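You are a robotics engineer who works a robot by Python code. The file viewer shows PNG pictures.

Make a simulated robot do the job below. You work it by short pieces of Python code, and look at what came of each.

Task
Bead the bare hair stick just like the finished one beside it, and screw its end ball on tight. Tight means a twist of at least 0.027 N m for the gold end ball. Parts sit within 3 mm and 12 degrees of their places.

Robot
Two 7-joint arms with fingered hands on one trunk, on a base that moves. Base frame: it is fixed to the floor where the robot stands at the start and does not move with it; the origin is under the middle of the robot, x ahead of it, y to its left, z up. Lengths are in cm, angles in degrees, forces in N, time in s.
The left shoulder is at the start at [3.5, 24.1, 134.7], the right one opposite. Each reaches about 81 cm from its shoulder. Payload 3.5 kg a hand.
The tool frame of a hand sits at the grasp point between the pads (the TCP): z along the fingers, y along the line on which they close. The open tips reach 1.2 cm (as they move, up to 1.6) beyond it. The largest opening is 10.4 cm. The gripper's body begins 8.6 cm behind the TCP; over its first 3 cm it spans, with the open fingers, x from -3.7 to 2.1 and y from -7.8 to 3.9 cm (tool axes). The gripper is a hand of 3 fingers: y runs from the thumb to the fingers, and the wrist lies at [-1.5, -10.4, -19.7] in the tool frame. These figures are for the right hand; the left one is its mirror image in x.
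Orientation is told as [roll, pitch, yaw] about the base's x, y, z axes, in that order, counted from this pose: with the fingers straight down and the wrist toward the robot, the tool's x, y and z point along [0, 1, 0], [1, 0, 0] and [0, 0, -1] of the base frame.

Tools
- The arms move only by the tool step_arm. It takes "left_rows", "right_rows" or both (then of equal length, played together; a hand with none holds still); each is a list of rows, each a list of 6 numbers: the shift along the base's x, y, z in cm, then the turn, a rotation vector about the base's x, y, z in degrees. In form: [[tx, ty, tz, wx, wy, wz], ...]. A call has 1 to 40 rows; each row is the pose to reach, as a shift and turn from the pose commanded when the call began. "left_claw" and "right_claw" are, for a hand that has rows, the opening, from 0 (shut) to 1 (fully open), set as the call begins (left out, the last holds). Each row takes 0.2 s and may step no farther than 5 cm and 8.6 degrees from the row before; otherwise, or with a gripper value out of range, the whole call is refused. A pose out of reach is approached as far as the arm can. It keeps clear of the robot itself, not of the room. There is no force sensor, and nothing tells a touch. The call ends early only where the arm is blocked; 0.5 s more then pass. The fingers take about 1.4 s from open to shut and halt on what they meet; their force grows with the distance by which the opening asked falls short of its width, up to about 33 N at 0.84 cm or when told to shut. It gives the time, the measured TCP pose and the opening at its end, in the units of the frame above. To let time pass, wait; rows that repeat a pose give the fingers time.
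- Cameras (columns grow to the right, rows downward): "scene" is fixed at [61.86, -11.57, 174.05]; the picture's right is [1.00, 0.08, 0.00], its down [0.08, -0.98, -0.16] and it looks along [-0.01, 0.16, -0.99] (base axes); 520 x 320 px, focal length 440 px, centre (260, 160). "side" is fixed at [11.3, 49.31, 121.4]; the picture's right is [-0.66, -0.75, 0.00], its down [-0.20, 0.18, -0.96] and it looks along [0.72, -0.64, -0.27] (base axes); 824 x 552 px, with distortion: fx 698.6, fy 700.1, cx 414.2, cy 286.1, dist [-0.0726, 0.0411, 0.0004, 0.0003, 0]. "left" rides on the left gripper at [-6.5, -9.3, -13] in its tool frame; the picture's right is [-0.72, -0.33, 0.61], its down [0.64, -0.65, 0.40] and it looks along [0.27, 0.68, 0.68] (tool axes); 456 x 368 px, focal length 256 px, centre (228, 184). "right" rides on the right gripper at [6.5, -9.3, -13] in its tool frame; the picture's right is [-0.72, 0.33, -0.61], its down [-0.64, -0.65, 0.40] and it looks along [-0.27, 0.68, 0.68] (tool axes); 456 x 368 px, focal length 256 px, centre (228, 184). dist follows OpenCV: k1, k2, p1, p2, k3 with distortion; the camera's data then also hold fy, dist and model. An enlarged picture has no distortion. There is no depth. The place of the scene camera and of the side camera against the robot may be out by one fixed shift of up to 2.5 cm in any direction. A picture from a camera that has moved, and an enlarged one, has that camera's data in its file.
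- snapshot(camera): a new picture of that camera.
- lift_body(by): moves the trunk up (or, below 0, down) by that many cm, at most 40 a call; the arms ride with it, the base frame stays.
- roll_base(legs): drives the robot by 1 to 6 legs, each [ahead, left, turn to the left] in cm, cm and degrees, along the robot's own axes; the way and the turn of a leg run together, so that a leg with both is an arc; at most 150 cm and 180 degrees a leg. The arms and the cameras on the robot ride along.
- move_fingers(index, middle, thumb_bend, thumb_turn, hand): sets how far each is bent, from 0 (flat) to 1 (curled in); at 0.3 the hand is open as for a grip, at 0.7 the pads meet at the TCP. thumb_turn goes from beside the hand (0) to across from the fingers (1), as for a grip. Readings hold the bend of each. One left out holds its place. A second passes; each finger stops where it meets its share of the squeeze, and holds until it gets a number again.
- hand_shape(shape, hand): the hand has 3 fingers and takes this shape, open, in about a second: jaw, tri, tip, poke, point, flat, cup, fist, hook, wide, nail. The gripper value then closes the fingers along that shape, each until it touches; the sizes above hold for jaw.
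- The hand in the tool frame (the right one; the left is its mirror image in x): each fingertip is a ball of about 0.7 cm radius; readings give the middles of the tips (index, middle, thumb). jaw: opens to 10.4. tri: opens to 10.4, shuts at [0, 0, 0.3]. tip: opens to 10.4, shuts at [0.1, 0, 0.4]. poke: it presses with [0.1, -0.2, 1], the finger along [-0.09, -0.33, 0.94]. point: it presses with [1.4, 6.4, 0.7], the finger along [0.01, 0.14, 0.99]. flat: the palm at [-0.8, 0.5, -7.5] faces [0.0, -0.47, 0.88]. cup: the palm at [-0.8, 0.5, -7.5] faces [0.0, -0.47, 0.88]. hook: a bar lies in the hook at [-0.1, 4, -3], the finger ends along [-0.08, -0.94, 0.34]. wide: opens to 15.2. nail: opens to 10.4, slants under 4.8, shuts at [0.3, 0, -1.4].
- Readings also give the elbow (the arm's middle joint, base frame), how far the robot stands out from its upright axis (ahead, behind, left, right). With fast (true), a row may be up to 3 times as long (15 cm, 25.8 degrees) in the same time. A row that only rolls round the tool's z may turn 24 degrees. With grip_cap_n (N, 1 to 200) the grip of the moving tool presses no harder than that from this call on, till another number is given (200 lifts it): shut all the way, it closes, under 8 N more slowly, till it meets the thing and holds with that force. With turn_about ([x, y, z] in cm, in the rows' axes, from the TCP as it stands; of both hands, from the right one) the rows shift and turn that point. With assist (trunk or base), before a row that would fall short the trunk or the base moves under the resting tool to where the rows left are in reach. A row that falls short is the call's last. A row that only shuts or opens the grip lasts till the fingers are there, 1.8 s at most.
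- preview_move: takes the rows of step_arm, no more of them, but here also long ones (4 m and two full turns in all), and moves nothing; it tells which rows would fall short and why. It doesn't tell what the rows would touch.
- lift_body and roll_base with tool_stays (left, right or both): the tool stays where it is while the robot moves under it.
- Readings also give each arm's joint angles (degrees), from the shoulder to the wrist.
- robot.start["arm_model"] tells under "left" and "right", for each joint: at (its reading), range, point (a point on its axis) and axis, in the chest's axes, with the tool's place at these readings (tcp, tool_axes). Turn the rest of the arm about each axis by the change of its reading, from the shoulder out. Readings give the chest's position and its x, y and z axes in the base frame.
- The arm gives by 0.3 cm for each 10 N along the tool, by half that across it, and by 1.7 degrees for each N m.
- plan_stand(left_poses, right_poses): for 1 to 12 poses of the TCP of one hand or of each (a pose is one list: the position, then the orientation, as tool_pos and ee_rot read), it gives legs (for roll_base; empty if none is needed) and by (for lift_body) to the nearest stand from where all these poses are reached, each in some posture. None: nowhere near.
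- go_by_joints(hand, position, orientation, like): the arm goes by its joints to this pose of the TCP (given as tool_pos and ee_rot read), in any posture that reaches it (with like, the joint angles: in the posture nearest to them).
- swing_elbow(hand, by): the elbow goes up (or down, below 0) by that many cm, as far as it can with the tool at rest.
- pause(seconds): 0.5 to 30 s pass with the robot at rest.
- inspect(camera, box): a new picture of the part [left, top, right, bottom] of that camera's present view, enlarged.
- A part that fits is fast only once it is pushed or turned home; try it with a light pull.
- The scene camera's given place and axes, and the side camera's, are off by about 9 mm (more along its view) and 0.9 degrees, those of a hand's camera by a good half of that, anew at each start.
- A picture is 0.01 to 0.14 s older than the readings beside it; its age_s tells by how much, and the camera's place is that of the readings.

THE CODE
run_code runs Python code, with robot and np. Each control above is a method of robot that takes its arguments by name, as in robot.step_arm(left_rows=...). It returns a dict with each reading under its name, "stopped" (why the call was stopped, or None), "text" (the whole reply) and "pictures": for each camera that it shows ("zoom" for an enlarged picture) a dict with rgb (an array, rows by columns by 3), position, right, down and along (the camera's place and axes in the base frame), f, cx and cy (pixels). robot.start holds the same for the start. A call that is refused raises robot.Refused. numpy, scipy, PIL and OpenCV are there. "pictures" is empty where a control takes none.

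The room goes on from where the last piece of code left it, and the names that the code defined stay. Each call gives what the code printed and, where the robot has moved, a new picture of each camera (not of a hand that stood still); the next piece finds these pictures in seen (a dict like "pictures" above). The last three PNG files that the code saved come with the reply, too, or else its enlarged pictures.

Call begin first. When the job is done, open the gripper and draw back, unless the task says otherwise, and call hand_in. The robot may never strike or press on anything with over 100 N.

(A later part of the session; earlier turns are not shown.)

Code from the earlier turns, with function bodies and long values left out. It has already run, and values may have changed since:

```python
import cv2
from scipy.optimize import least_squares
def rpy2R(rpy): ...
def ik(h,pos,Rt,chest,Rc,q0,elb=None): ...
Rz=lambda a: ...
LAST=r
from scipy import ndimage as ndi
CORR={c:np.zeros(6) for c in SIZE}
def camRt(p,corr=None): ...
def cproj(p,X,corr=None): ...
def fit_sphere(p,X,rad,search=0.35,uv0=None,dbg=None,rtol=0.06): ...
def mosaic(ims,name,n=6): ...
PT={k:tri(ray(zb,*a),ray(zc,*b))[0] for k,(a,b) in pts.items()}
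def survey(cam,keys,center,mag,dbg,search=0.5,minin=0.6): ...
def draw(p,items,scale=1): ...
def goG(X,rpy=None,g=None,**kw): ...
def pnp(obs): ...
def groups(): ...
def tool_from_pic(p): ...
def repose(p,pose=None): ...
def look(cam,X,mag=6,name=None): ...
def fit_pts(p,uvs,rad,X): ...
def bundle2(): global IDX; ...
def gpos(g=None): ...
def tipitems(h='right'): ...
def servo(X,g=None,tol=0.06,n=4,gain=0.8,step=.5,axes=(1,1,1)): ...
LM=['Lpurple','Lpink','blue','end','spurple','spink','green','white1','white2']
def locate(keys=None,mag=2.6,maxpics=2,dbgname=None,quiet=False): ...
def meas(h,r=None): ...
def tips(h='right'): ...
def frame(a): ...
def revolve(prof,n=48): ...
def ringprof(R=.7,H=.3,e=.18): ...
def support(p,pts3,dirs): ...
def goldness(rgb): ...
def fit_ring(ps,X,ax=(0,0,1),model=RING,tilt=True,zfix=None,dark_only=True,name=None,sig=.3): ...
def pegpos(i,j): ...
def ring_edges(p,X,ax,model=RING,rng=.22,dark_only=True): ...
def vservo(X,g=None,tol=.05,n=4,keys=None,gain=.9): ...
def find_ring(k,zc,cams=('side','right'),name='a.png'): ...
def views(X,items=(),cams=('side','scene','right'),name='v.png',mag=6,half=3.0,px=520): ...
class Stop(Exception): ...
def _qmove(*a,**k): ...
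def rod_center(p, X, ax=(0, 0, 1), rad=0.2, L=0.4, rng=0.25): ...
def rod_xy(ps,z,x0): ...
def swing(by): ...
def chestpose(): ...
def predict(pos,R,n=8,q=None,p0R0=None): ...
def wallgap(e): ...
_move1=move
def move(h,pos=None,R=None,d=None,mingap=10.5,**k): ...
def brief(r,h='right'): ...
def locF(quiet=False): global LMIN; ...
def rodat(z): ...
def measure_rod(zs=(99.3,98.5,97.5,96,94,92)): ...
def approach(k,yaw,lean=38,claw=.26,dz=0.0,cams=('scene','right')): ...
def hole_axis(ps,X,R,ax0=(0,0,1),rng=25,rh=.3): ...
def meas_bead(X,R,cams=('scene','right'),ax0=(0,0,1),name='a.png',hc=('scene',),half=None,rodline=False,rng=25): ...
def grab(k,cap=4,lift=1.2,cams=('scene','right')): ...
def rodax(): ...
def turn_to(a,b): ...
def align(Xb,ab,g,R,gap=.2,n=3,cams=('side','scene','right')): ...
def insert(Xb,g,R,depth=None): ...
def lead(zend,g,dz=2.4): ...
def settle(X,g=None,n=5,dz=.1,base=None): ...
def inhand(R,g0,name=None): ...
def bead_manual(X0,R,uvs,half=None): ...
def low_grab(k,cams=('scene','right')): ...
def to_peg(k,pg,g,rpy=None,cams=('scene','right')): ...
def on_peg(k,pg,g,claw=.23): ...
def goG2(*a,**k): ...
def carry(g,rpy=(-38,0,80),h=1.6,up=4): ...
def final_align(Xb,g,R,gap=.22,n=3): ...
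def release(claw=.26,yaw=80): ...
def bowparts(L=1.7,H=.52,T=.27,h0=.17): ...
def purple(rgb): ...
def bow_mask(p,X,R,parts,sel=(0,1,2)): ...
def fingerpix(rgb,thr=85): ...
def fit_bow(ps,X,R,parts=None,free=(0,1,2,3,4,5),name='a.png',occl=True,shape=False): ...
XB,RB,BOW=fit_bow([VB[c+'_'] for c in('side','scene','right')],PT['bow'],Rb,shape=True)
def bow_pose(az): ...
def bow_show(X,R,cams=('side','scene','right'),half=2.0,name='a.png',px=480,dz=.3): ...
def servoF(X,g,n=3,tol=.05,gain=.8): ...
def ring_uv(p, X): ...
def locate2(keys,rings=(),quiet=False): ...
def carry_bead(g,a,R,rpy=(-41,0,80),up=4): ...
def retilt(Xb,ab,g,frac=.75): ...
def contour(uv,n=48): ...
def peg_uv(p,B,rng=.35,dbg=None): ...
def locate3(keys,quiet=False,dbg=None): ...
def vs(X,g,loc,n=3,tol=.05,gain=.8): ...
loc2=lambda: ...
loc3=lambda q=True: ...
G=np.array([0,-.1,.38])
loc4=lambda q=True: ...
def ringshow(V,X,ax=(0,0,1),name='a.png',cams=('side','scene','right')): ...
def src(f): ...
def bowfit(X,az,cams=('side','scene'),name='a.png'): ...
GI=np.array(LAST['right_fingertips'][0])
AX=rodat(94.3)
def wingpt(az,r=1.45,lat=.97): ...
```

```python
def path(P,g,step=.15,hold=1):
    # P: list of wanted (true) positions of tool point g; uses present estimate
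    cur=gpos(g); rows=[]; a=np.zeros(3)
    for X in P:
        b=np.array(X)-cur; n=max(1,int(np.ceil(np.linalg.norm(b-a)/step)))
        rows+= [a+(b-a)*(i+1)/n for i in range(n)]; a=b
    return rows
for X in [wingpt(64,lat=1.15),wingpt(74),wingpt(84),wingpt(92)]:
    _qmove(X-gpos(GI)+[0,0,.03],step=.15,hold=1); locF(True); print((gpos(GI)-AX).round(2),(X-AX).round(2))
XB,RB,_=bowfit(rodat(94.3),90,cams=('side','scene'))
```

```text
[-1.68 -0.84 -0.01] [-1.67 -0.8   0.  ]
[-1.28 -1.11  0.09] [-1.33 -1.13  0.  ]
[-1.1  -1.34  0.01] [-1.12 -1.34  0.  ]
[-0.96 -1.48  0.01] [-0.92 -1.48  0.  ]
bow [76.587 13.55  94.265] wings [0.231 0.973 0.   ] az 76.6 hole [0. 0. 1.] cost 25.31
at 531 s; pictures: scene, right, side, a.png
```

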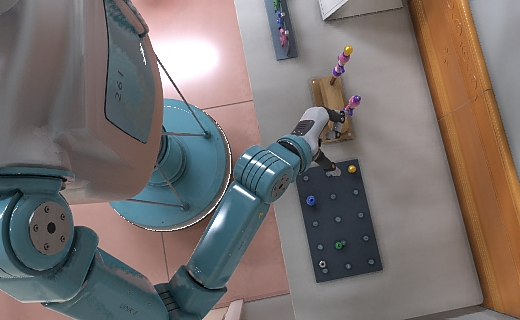

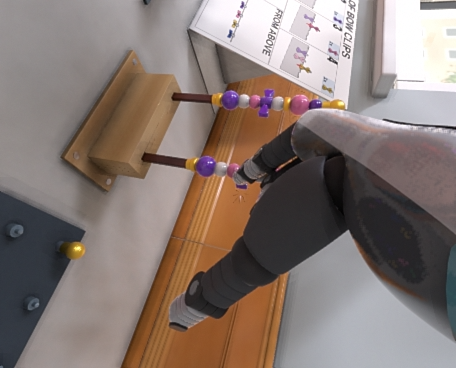

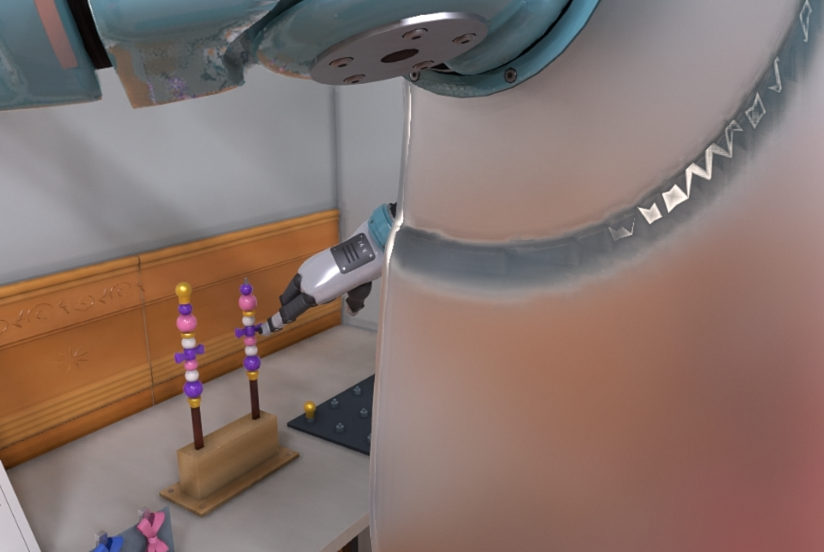

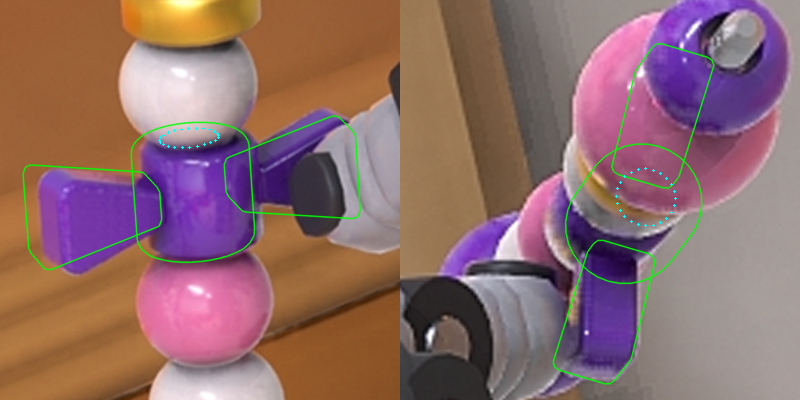

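```python
for X in [wingpt(99),wingpt(105)]:
    _qmove(X-gpos(GI)+[0,0,.03],step=.15,hold=1); locF(True); print((gpos(GI)-AX).round(2),(X-AX).round(2))
_qmove(np.array([-1.2,-.4,0]),step=.3,hold=0)
move('right',d=(-2.5,-1,1),step=1,hold=1,quiet=True); locF(True)
XB,RB,_=bowfit(rodat(94.3),102,cams=('side','scene'))
```

```text
[-0.78 -1.62  0.11] [-0.73 -1.58  0.  ]
[-0.6  -1.58  0.05] [-0.56 -1.65  0.  ]
bow [76.256 13.669 94.298] wings [-0.229  0.973  0.   ] az 103.2 hole [0. 0. 1.] cost 30.61
at 540 s; pictures: scene, right, side, a.png
```

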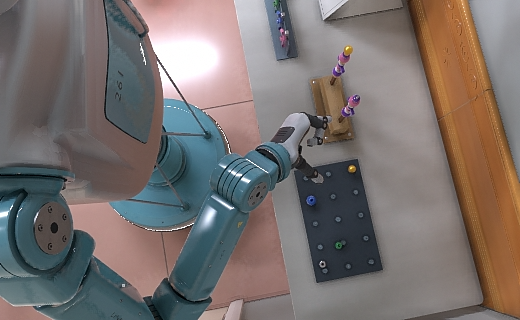

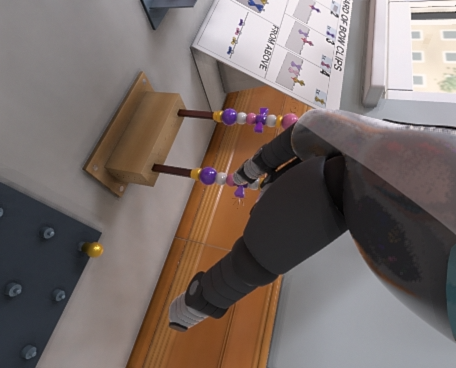

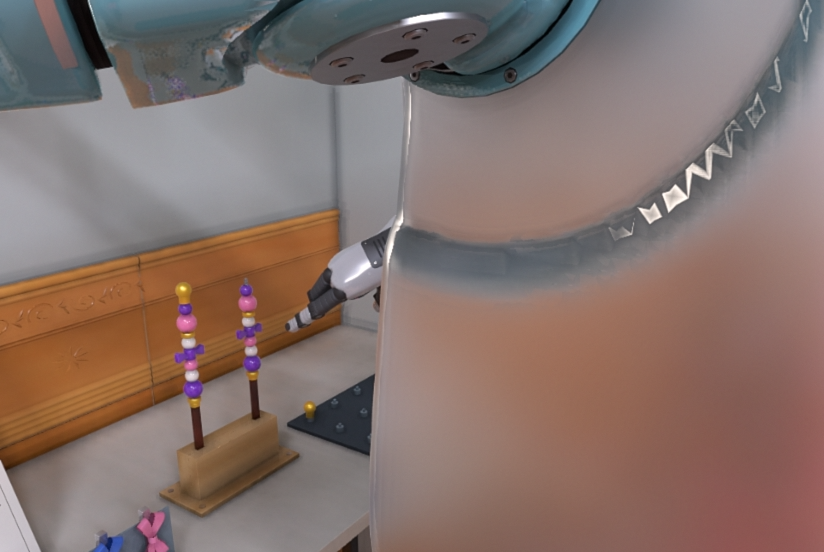

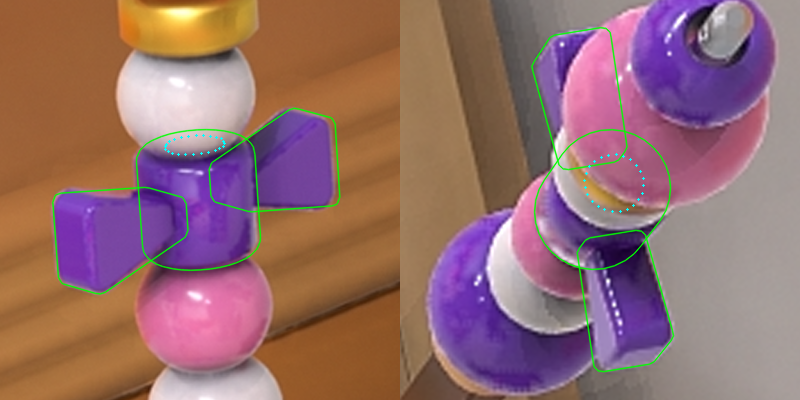

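```python
src(predict); src(ik); src(wallgap); src(_move1)
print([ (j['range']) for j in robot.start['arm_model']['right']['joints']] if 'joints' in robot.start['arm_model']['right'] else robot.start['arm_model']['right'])
V=views(PT['end']-[0,0,.4],[],half=1.8,px=420,name='a.png')
V=views(PT['Fball']-[0,0,.6],[],half=1.8,px=420,name='b.png')
```

```text
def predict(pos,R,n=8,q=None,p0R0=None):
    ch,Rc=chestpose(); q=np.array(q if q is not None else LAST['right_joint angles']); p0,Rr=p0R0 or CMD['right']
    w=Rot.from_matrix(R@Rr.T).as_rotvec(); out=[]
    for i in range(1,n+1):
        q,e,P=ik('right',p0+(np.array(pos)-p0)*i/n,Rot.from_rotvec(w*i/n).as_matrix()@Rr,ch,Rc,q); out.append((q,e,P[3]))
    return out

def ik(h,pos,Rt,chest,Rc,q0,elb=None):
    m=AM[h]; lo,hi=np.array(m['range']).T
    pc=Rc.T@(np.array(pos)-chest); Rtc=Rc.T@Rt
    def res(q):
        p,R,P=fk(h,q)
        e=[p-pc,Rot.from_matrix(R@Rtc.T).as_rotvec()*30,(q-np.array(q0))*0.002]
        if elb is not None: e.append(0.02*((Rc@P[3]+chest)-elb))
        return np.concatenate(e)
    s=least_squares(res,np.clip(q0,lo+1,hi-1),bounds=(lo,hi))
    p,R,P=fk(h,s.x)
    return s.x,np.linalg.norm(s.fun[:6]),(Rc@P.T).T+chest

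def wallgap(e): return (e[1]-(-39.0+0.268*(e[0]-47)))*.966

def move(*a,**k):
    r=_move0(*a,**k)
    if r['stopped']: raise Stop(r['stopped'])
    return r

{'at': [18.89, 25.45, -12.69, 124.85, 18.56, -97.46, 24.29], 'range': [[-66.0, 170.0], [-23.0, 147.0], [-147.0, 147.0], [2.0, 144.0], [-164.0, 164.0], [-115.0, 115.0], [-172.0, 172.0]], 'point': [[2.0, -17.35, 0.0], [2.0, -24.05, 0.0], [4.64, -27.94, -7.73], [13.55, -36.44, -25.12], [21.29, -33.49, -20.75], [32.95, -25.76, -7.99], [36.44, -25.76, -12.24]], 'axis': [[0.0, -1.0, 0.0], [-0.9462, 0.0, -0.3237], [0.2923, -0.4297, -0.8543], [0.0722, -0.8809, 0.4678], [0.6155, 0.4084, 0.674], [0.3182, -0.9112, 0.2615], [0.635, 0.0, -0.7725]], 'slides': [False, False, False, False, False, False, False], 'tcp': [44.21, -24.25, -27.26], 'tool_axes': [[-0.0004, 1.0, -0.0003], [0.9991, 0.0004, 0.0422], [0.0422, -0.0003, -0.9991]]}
at 545 s; pictures: a.png, b.png
```

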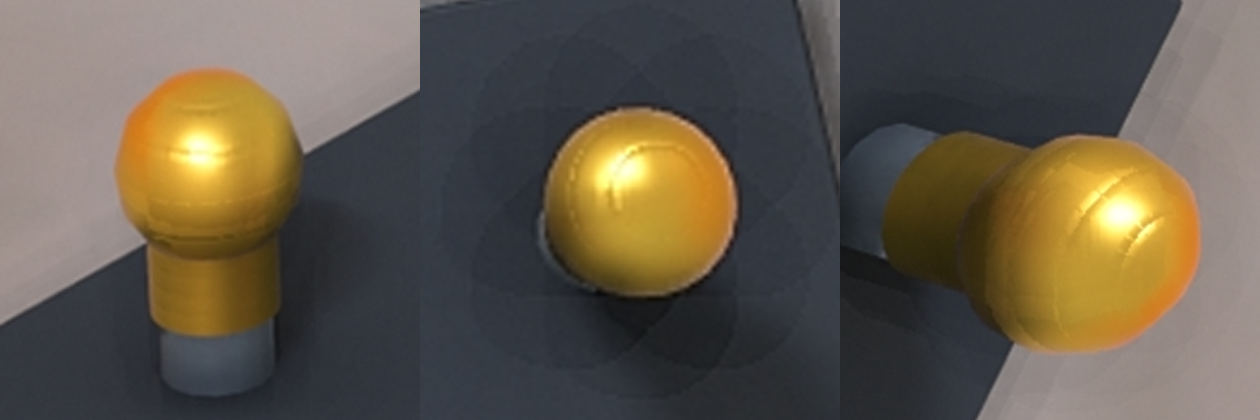

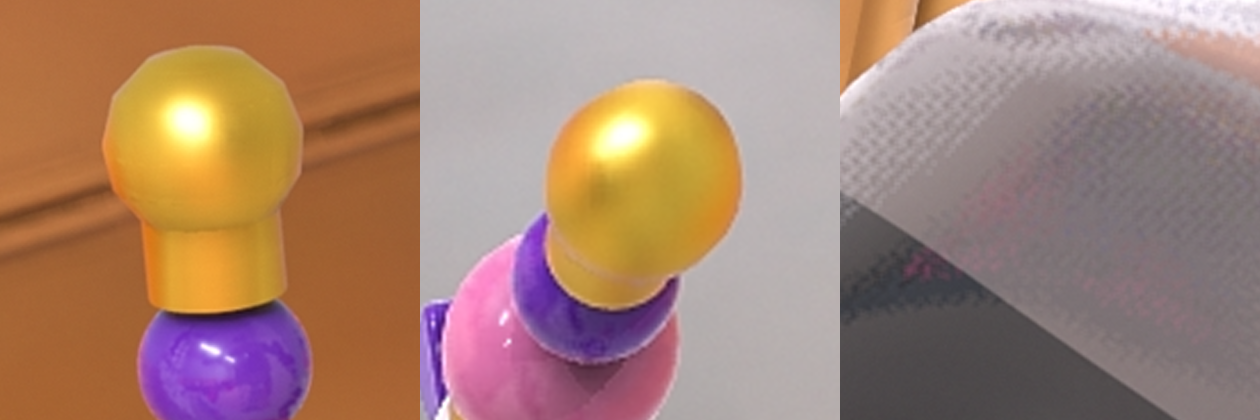

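```python
Xs=rodat(101.5)
for lean in (0,15,28,38):
    R0_=rpy2R((-lean,0,60)); o=predict(Xs-R0_@G,R0_,8); q0=o[-1][0]
    print('lean',lean)
    for sg,rg in ((1,range(60,141,20)),(-1,range(40,-101,-20))):
        q=q0; pr=(Xs-R0_@G,R0_)
        for yaw in rg:
            R_=rpy2R((-lean,0,yaw)); o=predict(Xs-R_@G,R_,4,q=q,p0R0=pr); q,er,e=o[-1]; pr=(Xs-R_@G,R_)
            print('  ',yaw,'err %.2f'%er,q.round(0),'gap %.0f'%wallgap(e),e.round(0))
```

```text
lean 0
   60 err 0.00 [ 46.  10. -31. 100.  41. -92.  -8.] gap 23 [ 56. -13. 106.]
   80 err 0.00 [ 51.  10. -30.  91.  55. -93. -28.] gap 22 [ 58. -13. 108.]
   100 err 0.00 [ 56.   9. -31.  79.  65. -97. -49.] gap 23 [ 59. -12. 110.]
   120 err 0.00 [  63.    5.  -34.   65.   72. -104.  -69.] gap 25 [ 61. -10. 113.]
   140 err 0.00 [  70.    1.  -38.   49.   74. -111.  -91.] gap 27 [ 62.  -7. 116.]
   40 err 0.00 [ 44.   7. -32. 105.  25. -96.  11.] gap 24 [ 55. -12. 105.]
   20 err 0.00 [  43.    3.  -35.  107.    9. -102.   28.] gap 27 [ 54.  -9. 104.]
   0 err 0.00 [  43.   -2.  -38.  104.   -5. -109.   43.] gap 30 [ 54.  -7. 105.]
   -20 err 0.00 [  42.  -11.  -35.   97.  -23. -115.   52.] gap 34 [ 52.  -2. 105.]
   -40 err 0.63 [  40.  -23.  -27.   88.  -43. -115.   59.] gap 40 [ 50.   3. 106.]
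   -60 err 4.62 [  43.  -23.  -25.   77.  -44. -115.   78.] gap 40 [ 51.   3. 107.]
   -80 err 0.00 [  93.   -6.  -99.   60.   76. -115.  152.] gap 31 [ 63.  -2. 125.]
   -100 err 0.00 [  95.  -13. -105.   43.   90. -115.  161.] gap 35 [ 61.   1. 126.]
lean 15
   60 err 0.00 [ 43.   8. -35. 108.  25. -93. -10.] gap 24 [ 55. -12. 105.]
   80 err 0.00 [ 45.  11. -33. 104.  42. -89. -29.] gap 22 [ 56. -14. 106.]
   100 err 0.00 [ 49.  13. -32.  96.  57. -90. -50.] gap 21 [ 57. -14. 107.]
   120 err 0.00 [ 54.  11. -32.  85.  69. -96. -71.] gap 22 [ 59. -13. 109.]
   140 err 0.00 [  61.    9.  -34.   71.   76. -103.  -91.] gap 23 [ 61. -11. 112.]
   40 err 0.00 [  43.    3.  -38.  107.    9. -100.    6.] gap 27 [ 54.  -9. 104.]
   20 err 0.00 [  44.   -3.  -41.  103.   -6. -107.   21.] gap 30 [ 54.  -6. 105.]
   0 err 0.00 [  46.   -9.  -42.   94.  -17. -114.   34.] gap 33 [ 54.  -3. 106.]
   -20 err 0.00 [  44.  -23.  -30.   82.  -41. -115.   38.] gap 40 [ 51.   3. 107.]
   -40 err 3.82 [  49.  -23.  -27.   68.  -40. -115.   58.] gap 39 [ 53.   4. 109.]
   -60 err 0.00 [  93.  -10. -100.   52.   73. -115.  121.] gap 33 [ 62.  -0. 125.]
   -80 err 0.00 [  94.  -18. -110.   30.   89. -115.  127.] gap 38 [ 60.   4. 125.]
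   -100 err 1.10 [  95.  -23. -136.   17.  122. -115.  136.] gap 39 [ 59.   5. 125.]
lean 28
   60 err 0.00 [ 40.   7. -40. 112.  10. -93. -14.] gap 25 [ 53. -11. 103.]
   80 err 0.00 [ 41.  13. -37. 112.  30. -85. -31.] gap 22 [ 54. -14. 104.]
   100 err 0.00 [ 43.  17. -34. 107.  50. -82. -51.] gap 20 [ 55. -17. 105.]
   120 err 0.00 [ 48.  17. -33.  97.  68. -85. -74.] gap 19 [ 57. -17. 107.]
   140 err 0.00 [ 54.  15. -34.  84.  80. -94. -96.] gap 20 [ 59. -15. 109.]
   40 err 0.00 [  41.   -0.  -44.  107.   -6. -101.    1.] gap 29 [ 53.  -7. 104.]
   20 err 0.00 [  44.   -8.  -45.   97.  -19. -109.   14.] gap 33 [ 53.  -3. 105.]
   0 err 0.00 [  47.  -16.  -42.   84.  -30. -115.   26.] gap 37 [ 53.   1. 107.]
   -20 err 1.95 [  50.  -23.  -33.   68.  -41. -115.   38.] gap 40 [ 53.   4. 109.]
   -40 err 0.00 [  91.  -15. -101.   46.   64. -115.   95.] gap 36 [ 61.   2. 124.]
   -60 err 0.90 [  92.  -23. -113.   23.   82. -115.  100.] gap 40 [ 59.   6. 124.]
   -80 err 2.80 [  96.  -23. -136.   20.  116. -115.  113.] gap 39 [ 59.   5. 125.]
   -100 err 3.92 [  98.  -20. -147.   21.  140. -115.  130.] gap 38 [ 60.   3. 126.]
lean 38
   60 err 0.00 [ 37.   6. -45. 114.  -2. -91. -17.] gap 26 [ 52. -11. 102.]
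   80 err 0.00 [ 37.  14. -41. 117.  20. -81. -32.] gap 21 [ 53. -15. 103.]
   100 err 0.00 [ 40.  21. -38. 114.  44. -73. -52.] gap 18 [ 54. -19. 105.]
   120 err 0.00 [ 44.  24. -36. 104.  67. -73. -77.] gap 16 [ 55. -20. 106.]
   140 err 0.00 [  50.   22.  -36.   91.   84.  -83. -101.] gap 17 [ 57. -19. 108.]
   40 err 0.00 [  39.   -3.  -48.  106.  -18. -100.   -4.] gap 31 [ 52.  -6. 103.]
   20 err 0.00 [  42.  -11.  -48.   92.  -30. -108.    8.] gap 35 [ 52.  -2. 105.]
   0 err 0.00 [  48.  -19.  -44.   75.  -38. -115.   22.] gap 38 [ 53.   2. 108.]
   -20 err 0.00 [  89.  -15. -101.   52.   54. -115.   77.] gap 36 [ 61.   2. 123.]
   -40 err 1.13 [  90.  -23. -109.   29.   68. -115.   82.] gap 40 [ 58.   6. 124.]
   -60 err 3.72 [  95.  -23. -128.   25.   99. -115.   95.] gap 40 [ 59.   5. 125.]
   -80 err 5.48 [  97.  -23. -147.   23.  130. -115.  108.] gap 39 [ 59.   5. 126.]
   -100 err 6.35 [  99.  -17. -147.   26.  145. -115.  126.] gap 36 [ 61.   2. 126.]
at 545 s; pictures: none, as the robot has not moved
```

```python
move('right',d=(0,-2,0),claw=.28,hold=4,quiet=True)
goG2((77,2,92),(-20,0,65),step=2,quiet=True)
approach('end',65,lean=20,claw=.28,cams=('side','scene','right'))
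```

```text
predicted gap 10.4 err 0.00 q [ 29.  31. -34. 111.  35. -70. -21.]
swing -2.5 None elb [42.18, -27.33, 101.32] q [11.5, 34.8, -31.4, 132.2, 20.1, -60.5, -40.8] pos-cmd [ 0.11 -0.14 -0.06]
err [ 0.17 -0.12 -0.23] 0.2 t 552.2 right [79.78, 4.0, 85.63] [-19.9, -0.1, 65.1] w 2.98 q [26, 20, -30, 95, 30, -62, -33] gap 18
err [ 0.17  0.02 -0.26] 0.2 t 553.5 right [79.78, 4.14, 82.2] [-19.9, -0.1, 65.1] w 2.98 q [24, 19, -30, 90, 29, -56, -36] gap 20
locate: nothing
locate: nothing
vservo 1 rest [-0.123 -0.008  0.4  ] est-cmd [ 0.01  0.01 -0.03]
locate: nothing
locate: nothing
locate: nothing
vservo 3 rest [-0.074 -0.139  0.02 ] est-cmd [-0.02 -0.15 -0.12]
at 557 s; pictures: scene, right, side, b.png
```

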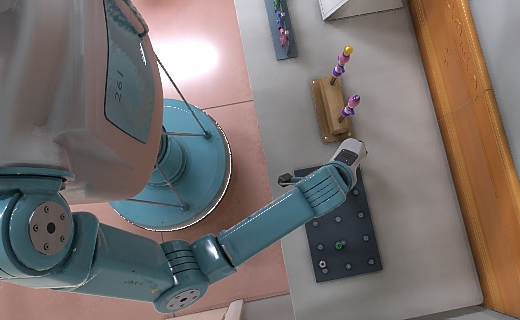

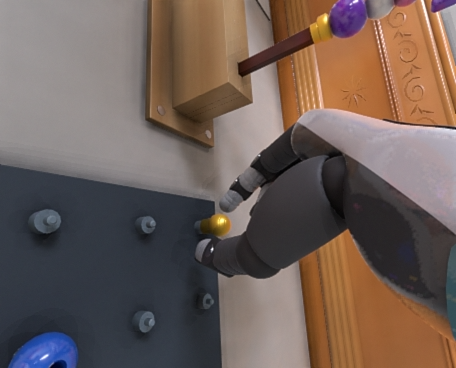

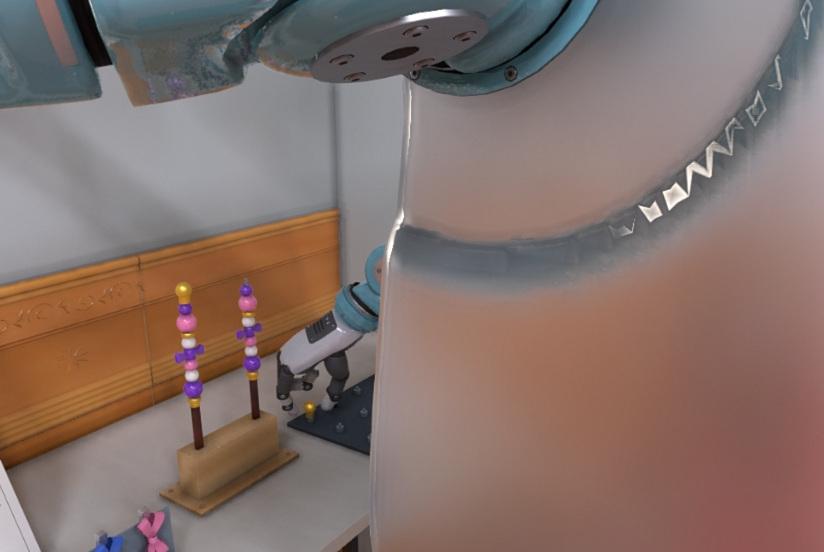

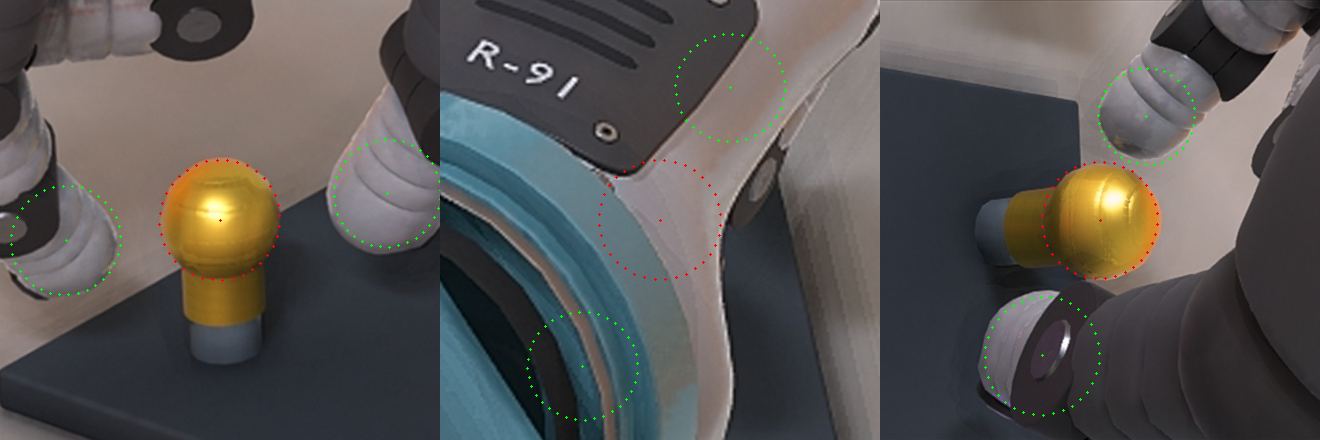

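```python
src(locate3); src(loc4); src(vs); src(locate)
PT['peg01']=np.array([74.85,2.73,79.12]); PT['peg02']=np.array([79.69,3.97,79.12]); PT['peg20']=np.array([72.43,-8.19,79.12])
locate3(['peg00','peg01','peg11','peg12','end'],dbg='a.png')
print(gpos()-PT['end'])
```

```text
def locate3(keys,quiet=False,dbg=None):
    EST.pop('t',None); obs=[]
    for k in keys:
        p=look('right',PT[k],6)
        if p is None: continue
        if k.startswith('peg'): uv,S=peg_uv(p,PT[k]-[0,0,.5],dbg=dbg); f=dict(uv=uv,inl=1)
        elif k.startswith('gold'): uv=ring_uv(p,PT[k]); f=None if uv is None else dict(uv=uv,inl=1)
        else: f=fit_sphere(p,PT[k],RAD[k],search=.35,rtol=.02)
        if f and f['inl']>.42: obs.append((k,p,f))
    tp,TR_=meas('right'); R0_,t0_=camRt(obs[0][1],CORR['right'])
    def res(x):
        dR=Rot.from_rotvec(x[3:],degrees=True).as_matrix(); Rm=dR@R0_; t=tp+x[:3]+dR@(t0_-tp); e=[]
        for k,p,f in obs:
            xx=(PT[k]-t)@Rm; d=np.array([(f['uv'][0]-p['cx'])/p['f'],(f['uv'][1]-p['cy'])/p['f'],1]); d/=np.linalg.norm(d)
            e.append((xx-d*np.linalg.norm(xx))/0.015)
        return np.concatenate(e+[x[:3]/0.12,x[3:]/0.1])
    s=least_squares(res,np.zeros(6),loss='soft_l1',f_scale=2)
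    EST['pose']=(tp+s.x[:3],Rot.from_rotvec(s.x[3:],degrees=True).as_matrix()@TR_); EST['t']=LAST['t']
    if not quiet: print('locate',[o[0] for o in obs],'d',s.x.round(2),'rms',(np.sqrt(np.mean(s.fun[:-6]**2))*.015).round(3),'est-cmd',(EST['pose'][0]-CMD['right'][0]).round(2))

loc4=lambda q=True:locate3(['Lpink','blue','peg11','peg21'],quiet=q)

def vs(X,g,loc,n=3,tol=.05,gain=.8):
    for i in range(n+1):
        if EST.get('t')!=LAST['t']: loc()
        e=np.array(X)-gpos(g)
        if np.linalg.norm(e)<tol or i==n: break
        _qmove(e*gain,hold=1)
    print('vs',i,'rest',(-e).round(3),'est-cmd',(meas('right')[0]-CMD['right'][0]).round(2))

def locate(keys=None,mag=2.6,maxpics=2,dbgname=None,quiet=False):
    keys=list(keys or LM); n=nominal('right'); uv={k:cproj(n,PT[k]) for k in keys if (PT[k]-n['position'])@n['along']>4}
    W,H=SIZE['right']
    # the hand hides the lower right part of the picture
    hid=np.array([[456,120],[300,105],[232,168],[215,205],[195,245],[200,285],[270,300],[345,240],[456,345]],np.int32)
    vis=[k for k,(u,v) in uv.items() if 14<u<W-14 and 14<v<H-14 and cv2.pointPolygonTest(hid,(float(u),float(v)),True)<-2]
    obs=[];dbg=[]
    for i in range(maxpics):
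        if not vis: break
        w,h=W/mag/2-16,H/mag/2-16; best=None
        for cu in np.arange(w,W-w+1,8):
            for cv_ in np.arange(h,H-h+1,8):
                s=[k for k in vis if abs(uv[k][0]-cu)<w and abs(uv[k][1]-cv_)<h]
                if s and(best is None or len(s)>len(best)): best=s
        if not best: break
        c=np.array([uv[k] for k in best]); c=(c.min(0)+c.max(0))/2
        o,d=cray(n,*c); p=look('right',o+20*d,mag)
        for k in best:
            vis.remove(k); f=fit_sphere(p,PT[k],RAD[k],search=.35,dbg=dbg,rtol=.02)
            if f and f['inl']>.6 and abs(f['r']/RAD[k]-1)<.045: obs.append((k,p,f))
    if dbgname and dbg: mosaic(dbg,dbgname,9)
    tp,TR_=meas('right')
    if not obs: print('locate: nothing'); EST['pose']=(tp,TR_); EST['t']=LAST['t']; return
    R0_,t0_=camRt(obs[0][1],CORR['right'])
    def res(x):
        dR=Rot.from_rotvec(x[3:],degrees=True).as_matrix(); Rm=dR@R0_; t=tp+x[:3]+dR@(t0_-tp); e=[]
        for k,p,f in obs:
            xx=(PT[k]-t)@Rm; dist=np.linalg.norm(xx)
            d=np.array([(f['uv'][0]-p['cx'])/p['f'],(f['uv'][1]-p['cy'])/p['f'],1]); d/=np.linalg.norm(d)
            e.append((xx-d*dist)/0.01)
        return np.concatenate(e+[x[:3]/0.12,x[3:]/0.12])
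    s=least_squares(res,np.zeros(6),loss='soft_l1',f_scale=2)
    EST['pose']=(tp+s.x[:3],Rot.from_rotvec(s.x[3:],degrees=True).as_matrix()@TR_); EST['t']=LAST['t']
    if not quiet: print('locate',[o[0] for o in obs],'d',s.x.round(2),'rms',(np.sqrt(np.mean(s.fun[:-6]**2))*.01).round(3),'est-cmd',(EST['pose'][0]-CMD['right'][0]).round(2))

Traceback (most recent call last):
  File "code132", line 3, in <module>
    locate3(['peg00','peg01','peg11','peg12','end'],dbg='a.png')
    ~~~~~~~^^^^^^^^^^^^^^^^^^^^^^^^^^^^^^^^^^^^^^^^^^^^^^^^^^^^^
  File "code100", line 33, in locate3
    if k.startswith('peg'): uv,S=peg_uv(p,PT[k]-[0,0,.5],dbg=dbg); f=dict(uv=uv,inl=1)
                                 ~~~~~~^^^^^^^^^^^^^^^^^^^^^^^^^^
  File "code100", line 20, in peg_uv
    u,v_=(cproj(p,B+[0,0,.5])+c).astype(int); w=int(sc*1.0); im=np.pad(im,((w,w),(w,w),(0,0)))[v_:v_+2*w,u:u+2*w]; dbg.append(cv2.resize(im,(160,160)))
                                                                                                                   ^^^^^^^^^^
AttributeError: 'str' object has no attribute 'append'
at 557 s; pictures: 1264_zoom.png
```

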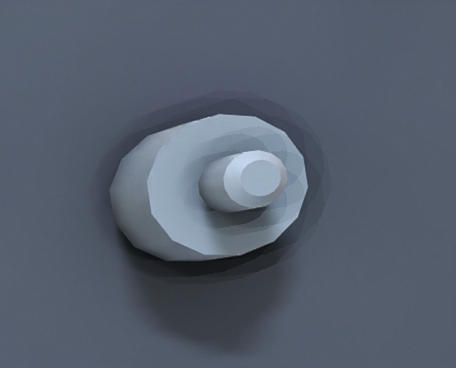

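```python
locE=lambda q=False:locate3(['peg00','peg01','peg11','peg12','end'],quiet=q)
locE(); print(gpos()-PT['end'])
GE=np.array([-.05,-.1,.42])
vs(PT['end'],GE,locE,n=3,tol=.06,gain=.7)
V=views(PT['end'],tipitems()+[(PT['end'],.8)],cams=('side','right'),half=2.8,px=500,name='b.png')
```

```text
locate ['peg00', 'peg01', 'peg11', 'peg12', 'end'] d [ 0.02  0.05 -0.03 -0.04 -0.04  0.19] rms 0.021 est-cmd [-0.01 -0.11 -0.15]
[-0.055 -0.093 -0.008]
locate ['peg00', 'peg01', 'peg11', 'peg12', 'end'] d [-0.01  0.11  0.14 -0.05 -0.04  0.18] rms 0.021 est-cmd [-0.01 -0.09 -0.08]
vs 1 rest [-0.008 -0.02   0.054] est-cmd [-0.01 -0.09 -0.08]
at 557 s; pictures: scene, side, b.png
```

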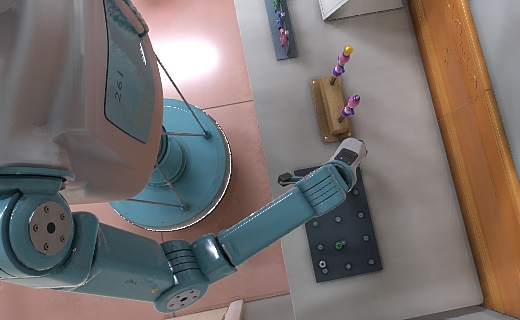

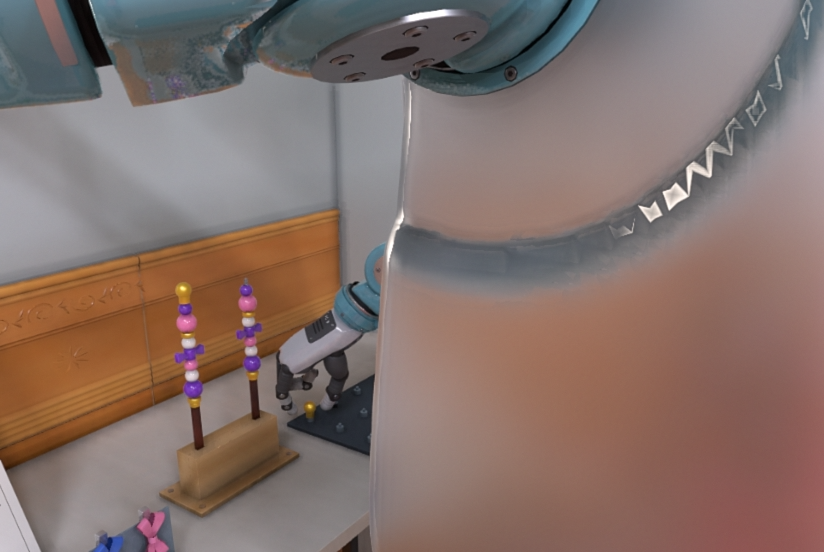

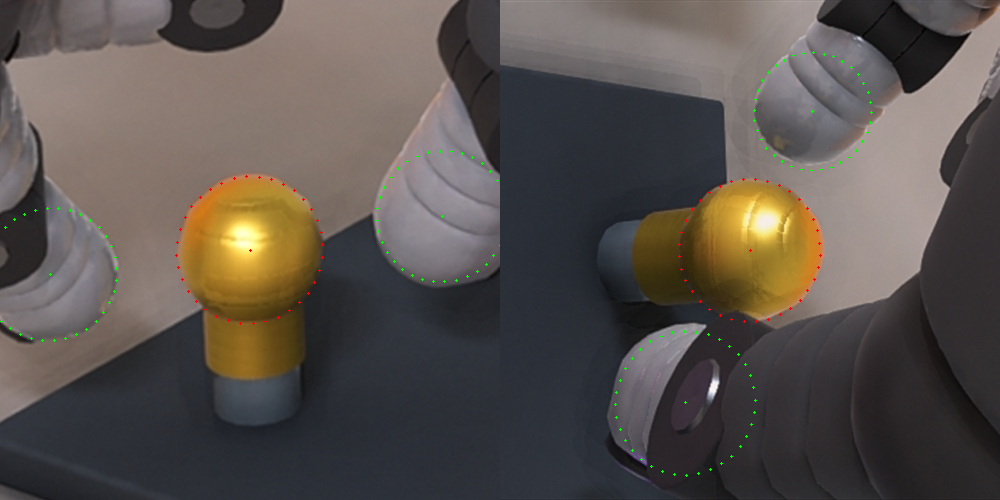

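```python
src(fit_ring); src(fit_sphere); src(revolve); src(frame); src(fingerpix)
r=move('right',d=(0,0,0),claw=0,cap=4,hold=2)
if 'end' in LM: LM.remove('end')
V=views(PT['end']-[0,0,.4],[(PT['end'],.8)],cams=('side','right'),half=2,px=450,name='b.png')
r=move('right',d=(0,0,1.3),step=.3,hold=1)
locE=lambda q=False:locate3(['peg00','peg01','peg11','peg12'],quiet=q)
locE()
V=views(gpos(GE)-[0,0,.5],[(gpos(GE),.8)],cams=('side','right'),half=2,px=450,name='a.png')
```

```text
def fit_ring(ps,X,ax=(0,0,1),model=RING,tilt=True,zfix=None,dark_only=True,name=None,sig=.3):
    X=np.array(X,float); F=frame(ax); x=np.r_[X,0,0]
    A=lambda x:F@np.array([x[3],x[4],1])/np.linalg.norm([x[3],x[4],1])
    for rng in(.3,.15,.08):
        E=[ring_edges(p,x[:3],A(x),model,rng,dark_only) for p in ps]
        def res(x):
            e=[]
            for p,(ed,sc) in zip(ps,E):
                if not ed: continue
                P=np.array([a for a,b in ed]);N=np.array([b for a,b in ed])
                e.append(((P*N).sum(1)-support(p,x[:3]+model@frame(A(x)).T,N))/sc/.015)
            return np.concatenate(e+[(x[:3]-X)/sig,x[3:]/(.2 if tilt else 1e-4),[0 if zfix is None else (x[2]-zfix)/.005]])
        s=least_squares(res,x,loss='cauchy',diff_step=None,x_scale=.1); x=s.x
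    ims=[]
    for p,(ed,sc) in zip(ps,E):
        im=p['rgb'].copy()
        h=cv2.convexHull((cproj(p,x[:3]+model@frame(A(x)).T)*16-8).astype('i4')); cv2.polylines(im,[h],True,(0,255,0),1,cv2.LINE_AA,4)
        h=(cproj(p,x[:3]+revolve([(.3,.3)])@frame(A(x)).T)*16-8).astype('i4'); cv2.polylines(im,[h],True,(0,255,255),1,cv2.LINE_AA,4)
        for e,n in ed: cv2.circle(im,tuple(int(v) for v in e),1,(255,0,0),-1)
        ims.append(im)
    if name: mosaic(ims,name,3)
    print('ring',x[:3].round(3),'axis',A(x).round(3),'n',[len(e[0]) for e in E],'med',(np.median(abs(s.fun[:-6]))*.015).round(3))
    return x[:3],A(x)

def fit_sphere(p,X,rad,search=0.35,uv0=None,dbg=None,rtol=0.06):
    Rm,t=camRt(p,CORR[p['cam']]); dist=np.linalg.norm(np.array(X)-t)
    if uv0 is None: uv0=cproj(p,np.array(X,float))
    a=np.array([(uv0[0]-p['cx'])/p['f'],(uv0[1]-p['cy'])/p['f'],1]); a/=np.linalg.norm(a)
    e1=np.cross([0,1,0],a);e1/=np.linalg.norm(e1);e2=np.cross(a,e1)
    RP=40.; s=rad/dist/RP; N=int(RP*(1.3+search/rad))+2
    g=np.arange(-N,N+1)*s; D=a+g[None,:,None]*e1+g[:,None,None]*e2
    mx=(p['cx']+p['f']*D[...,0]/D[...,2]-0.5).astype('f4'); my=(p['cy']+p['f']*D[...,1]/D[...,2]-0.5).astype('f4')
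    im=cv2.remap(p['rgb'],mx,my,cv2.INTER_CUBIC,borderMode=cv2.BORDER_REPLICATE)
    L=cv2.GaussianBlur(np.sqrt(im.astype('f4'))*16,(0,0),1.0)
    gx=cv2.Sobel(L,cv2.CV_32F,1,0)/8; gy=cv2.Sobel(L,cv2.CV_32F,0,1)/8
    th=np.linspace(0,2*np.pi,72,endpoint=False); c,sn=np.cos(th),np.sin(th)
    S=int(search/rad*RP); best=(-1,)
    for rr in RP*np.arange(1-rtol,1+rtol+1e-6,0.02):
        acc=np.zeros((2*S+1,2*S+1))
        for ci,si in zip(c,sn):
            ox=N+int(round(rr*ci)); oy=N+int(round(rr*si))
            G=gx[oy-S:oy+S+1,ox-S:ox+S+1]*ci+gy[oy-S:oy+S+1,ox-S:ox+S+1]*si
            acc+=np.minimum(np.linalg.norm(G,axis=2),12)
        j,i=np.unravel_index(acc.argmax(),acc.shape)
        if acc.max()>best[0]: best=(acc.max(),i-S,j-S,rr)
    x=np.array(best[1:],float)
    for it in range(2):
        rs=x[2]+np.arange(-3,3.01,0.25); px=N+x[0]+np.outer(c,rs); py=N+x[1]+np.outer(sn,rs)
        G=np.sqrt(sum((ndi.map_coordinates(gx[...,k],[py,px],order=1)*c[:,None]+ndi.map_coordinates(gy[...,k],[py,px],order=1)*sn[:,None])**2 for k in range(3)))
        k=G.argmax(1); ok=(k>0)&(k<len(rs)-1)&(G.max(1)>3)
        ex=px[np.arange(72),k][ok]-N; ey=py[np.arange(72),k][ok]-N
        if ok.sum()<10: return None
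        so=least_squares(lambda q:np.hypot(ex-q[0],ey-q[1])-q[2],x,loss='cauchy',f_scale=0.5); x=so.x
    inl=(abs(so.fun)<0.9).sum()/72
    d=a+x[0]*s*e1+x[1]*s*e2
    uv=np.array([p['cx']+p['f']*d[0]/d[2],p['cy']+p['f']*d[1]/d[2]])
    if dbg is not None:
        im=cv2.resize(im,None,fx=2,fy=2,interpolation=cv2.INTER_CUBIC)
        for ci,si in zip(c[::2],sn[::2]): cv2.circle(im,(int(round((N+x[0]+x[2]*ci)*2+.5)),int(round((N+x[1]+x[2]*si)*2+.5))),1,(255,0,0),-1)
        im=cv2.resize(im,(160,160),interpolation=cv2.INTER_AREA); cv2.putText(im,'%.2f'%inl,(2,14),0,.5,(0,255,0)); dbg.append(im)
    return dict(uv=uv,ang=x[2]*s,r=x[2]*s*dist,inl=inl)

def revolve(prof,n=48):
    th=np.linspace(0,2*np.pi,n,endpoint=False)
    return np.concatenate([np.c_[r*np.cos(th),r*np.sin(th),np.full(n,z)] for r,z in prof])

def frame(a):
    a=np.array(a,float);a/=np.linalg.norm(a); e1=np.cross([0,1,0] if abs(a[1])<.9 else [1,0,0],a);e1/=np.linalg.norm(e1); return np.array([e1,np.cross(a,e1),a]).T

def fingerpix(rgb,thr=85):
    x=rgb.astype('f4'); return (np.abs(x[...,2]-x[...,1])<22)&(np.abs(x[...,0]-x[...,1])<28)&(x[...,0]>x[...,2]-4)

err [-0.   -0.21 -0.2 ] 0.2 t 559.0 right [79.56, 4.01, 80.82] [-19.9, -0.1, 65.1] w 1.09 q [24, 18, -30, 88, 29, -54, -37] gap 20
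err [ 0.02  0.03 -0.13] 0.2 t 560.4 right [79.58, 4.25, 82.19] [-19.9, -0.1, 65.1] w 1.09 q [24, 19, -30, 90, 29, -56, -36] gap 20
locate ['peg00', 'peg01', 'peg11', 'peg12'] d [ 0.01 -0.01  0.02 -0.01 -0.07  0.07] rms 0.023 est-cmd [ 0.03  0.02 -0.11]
at 560 s; pictures: scene, right, side, b.png, a.png
```

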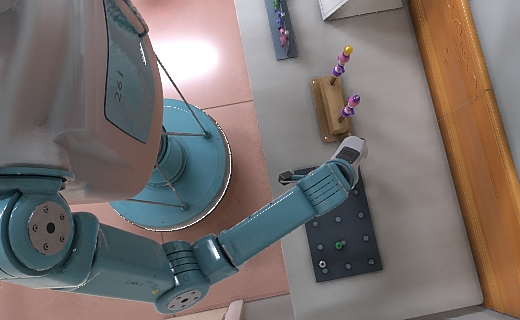

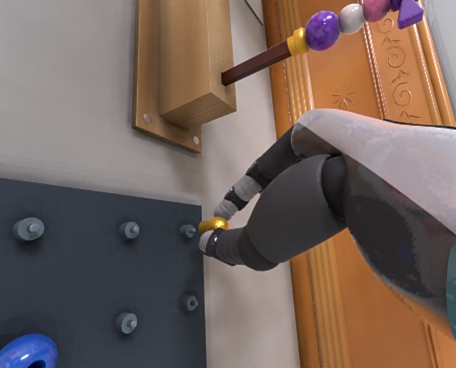

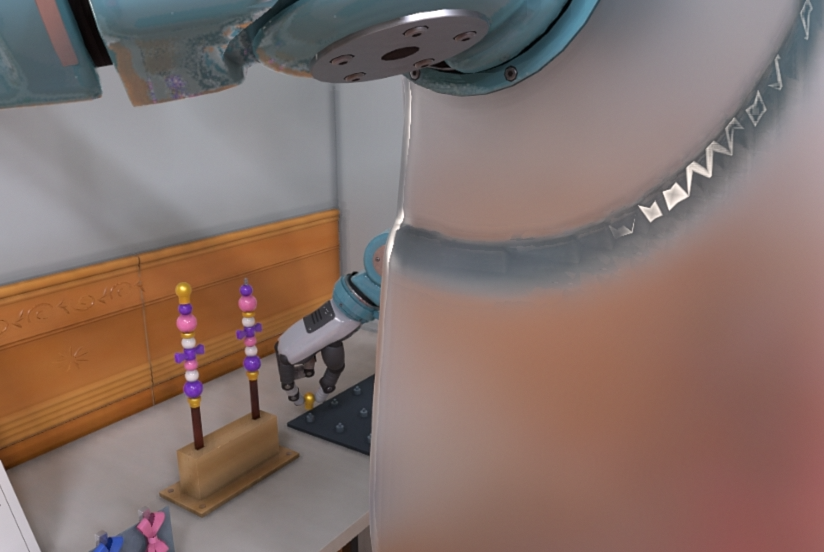

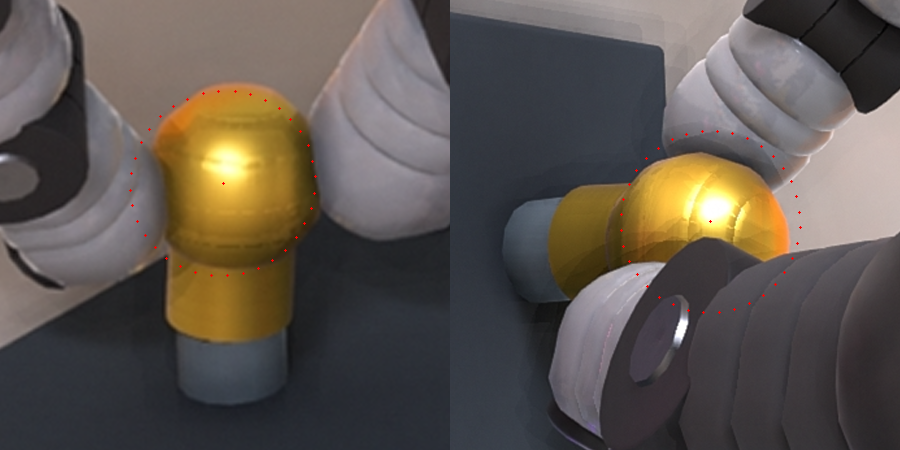

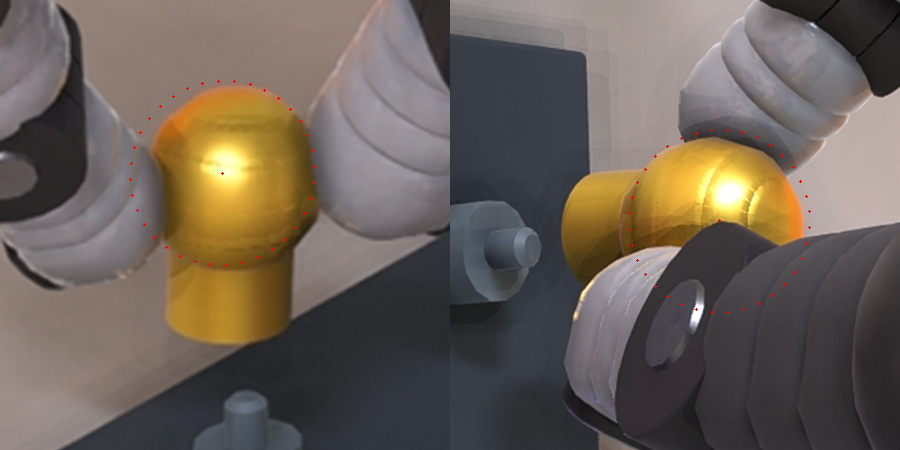

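```python
ENDP=dict(R=.8,rn=.56,L=1.38)
def end_sil(p,X,a,P=None):
    P=P or ENDP; o=camRt(p,CORR[p['cam']])[1]; v=X-o; dist=np.linalg.norm(v); v/=dist; F=frame(v); Fa=frame(a)
    th=np.linspace(0,2*np.pi,60,endpoint=False); U=np.c_[np.cos(th),np.sin(th)]
    S3=X+(U@F[:,:2].T)*P['R']; N3=U@F[:,:2].T
    s=np.cross(a,v); s/=np.linalg.norm(s); f=np.cross(s,a); f*=np.sign(f@(-v))
    pts=[S3];nr=[N3];kind=[np.zeros(60)]
    zz=np.linspace(-P['L']+.04,-.6,14)
    for sg in(1,-1):
        pts.append(X+zz[:,None]*a+sg*P['rn']*s); nr.append(np.tile(sg*s,(14,1))); kind.append(np.ones(14))
    ph=np.linspace(-1.35,1.35,24); sgn=1 if v@a<0 else -1
    Q=X-P['L']*a+P['rn']*(np.sin(ph)[:,None]*s+sgn*np.cos(ph)[:,None]*f); T=np.cos(ph)[:,None]*s-sgn*np.sin(ph)[:,None]*f
    n=np.cross(T,v); n/=np.linalg.norm(n,axis=1)[:,None]; n*=np.sign(n@(-a))[:,None]
    pts.append(Q); nr.append(n); kind.append(2*np.ones(24))
    pts=np.concatenate(pts); nr=np.concatenate(nr); kind=np.concatenate(kind)
    uv=cproj(p,pts); n2=cproj(p,pts+nr*.05)-uv; sc=np.linalg.norm(n2,axis=1)/.05; n2/=np.linalg.norm(n2,axis=1)[:,None]
    d=pts-X; d-=np.outer(d@v,v)
    ok=np.where(kind==0,(np.abs(d@s)>P['rn']+.06)|(d@a>0),np.linalg.norm(d,axis=1)>P['R']+.04)
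    return uv,n2,sc,ok
def fit_end(ps,X,a=(0,0,1),name='a.png',tilt=True,rodline=False,shape=False,quiet=False,rngs=(.2,.1,.06)):
    X=np.array(X,float); F=frame(a); x=np.zeros(7); x[:3]=X
    A=lambda x:F@np.array([x[3],x[4],1])/np.linalg.norm([x[3],x[4],1])
    PP=lambda x:dict(R=.8,rn=ENDP['rn']+x[5],L=ENDP['L']+x[6])
    for rng in rngs:
        E=[]
        for p in ps:
            uv,n,sc,ok=end_sil(p,x[:3],A(x),PP(x)); s=np.arange(-rng-.06,rng+.061,.005)
            q=uv[:,None]+s[None,:,None]*sc[:,None,None]*n[:,None]-.5
            im=cv2.GaussianBlur(p['rgb'].astype('f4'),(0,0),1.2)
            pr=np.stack([ndi.map_coordinates(im[...,c],[q[...,1],q[...,0]],order=1) for c in range(3)],2)
            gr=np.linalg.norm(ndi.gaussian_filter1d(pr,2.5,axis=1,order=1),axis=2); gold=(pr[...,0]-pr[...,2]>.45*pr[...,0])&(pr[...,0]>50)
            gi=np.roll(gold,8,axis=1); w=gr*gi*np.exp(-(s/rng)**2*.5); w[:,:12]=0; w[:,-12:]=0
            k=w.argmax(1); ii=np.arange(len(k)); good=ok&(w[ii,k]>.7)&(k>12)&(k<len(s)-13)
            # drop edges that lie within the fingertips' outlines when these are nearer than the ball
            o=camRt(p,CORR[p['cam']])[1]; e=uv+s[k][:,None]*sc[:,None]*n
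            if LAST['right_gripper_width']<5:
                for T in tips()[[0,2]]:
                    if np.linalg.norm(T-o)<np.linalg.norm(x[:3]-o)+.1:
                        good&=np.linalg.norm(e-cproj(p,T),axis=1)>.9*p['f']/np.linalg.norm(T-o)
            E.append((e,n,good))
        def res(x):
            r=[]
            for p,(e,n,good) in zip(ps,E):
                uv,_,sc,_=end_sil(p,x[:3],A(x),PP(x)); r.append((((e-uv)*n).sum(1)/sc/.012)[good])
            return np.concatenate(r+[(x[:3]-X)/.3,x[3:5]/(.2 if tilt else 1e-4),x[5:]/(.1 if shape else 1e-4)])
        s_=least_squares(res,x,loss='cauchy',x_scale=.1); x=s_.x
    ims=[]
    for p,(e,n,good) in zip(ps,E):
        im=p['rgb'].copy(); uv,_,_,ok=end_sil(p,x[:3],A(x),PP(x))
        for u,v in uv[ok]: cv2.circle(im,(int(u),int(v)),1,(0,255,0),-1)
        for u,v in e[good]: cv2.circle(im,(int(u),int(v)),1,(0,0,255),-1)
        if rodline:
            for z in np.arange(x[2]-3,x[2]+1.5,.15):
                u,v=cproj(p,rodat(z)); cv2.circle(im,(int(u),int(v)),1,(255,0,0),-1)
        ims.append(im)
    if name: mosaic(ims,name,3)
    if not quiet: print('end',x[:3].round(3),'axis',A(x).round(3),'n',[int(e[2].sum()) for e in E],'med',(np.median(abs(s_.fun[:-7]))*.012).round(3),x[5:].round(3) if shape else '')
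    return x[:3],A(x)
def meas_end(X,a=(0,0,1),cams=('side','right'),name='a.png',**k):
    V=views(np.array(X)-[0,0,.7],[],cams=cams,half=2.0,px=480,name=None)
    Xe,ae=fit_end([V[c+'_'] for c in cams],X,a,name=name,**k); tp,TR_=meas('right')
    return Xe,ae,TR_.T@(Xe-tp)
Xe,ae,g=meas_end(gpos(GE),shape=True); print(g)
_=meas_end(PT['Fball'],cams=('side','scene'),name='b.png',shape=True)
```

```text
end [79.682  3.987 81.767] axis [-0.036 -0.068  0.997] n [63, 54] med 0.006 [-0.02  -0.051]
[-0.025 -0.192  0.476]
end [ 74.159  21.801 101.173] axis [ 0.014 -0.008  1.   ] n [91, 68] med 0.005 [-0.007 -0.065]
at 560 s; pictures: a.png, b.png
```

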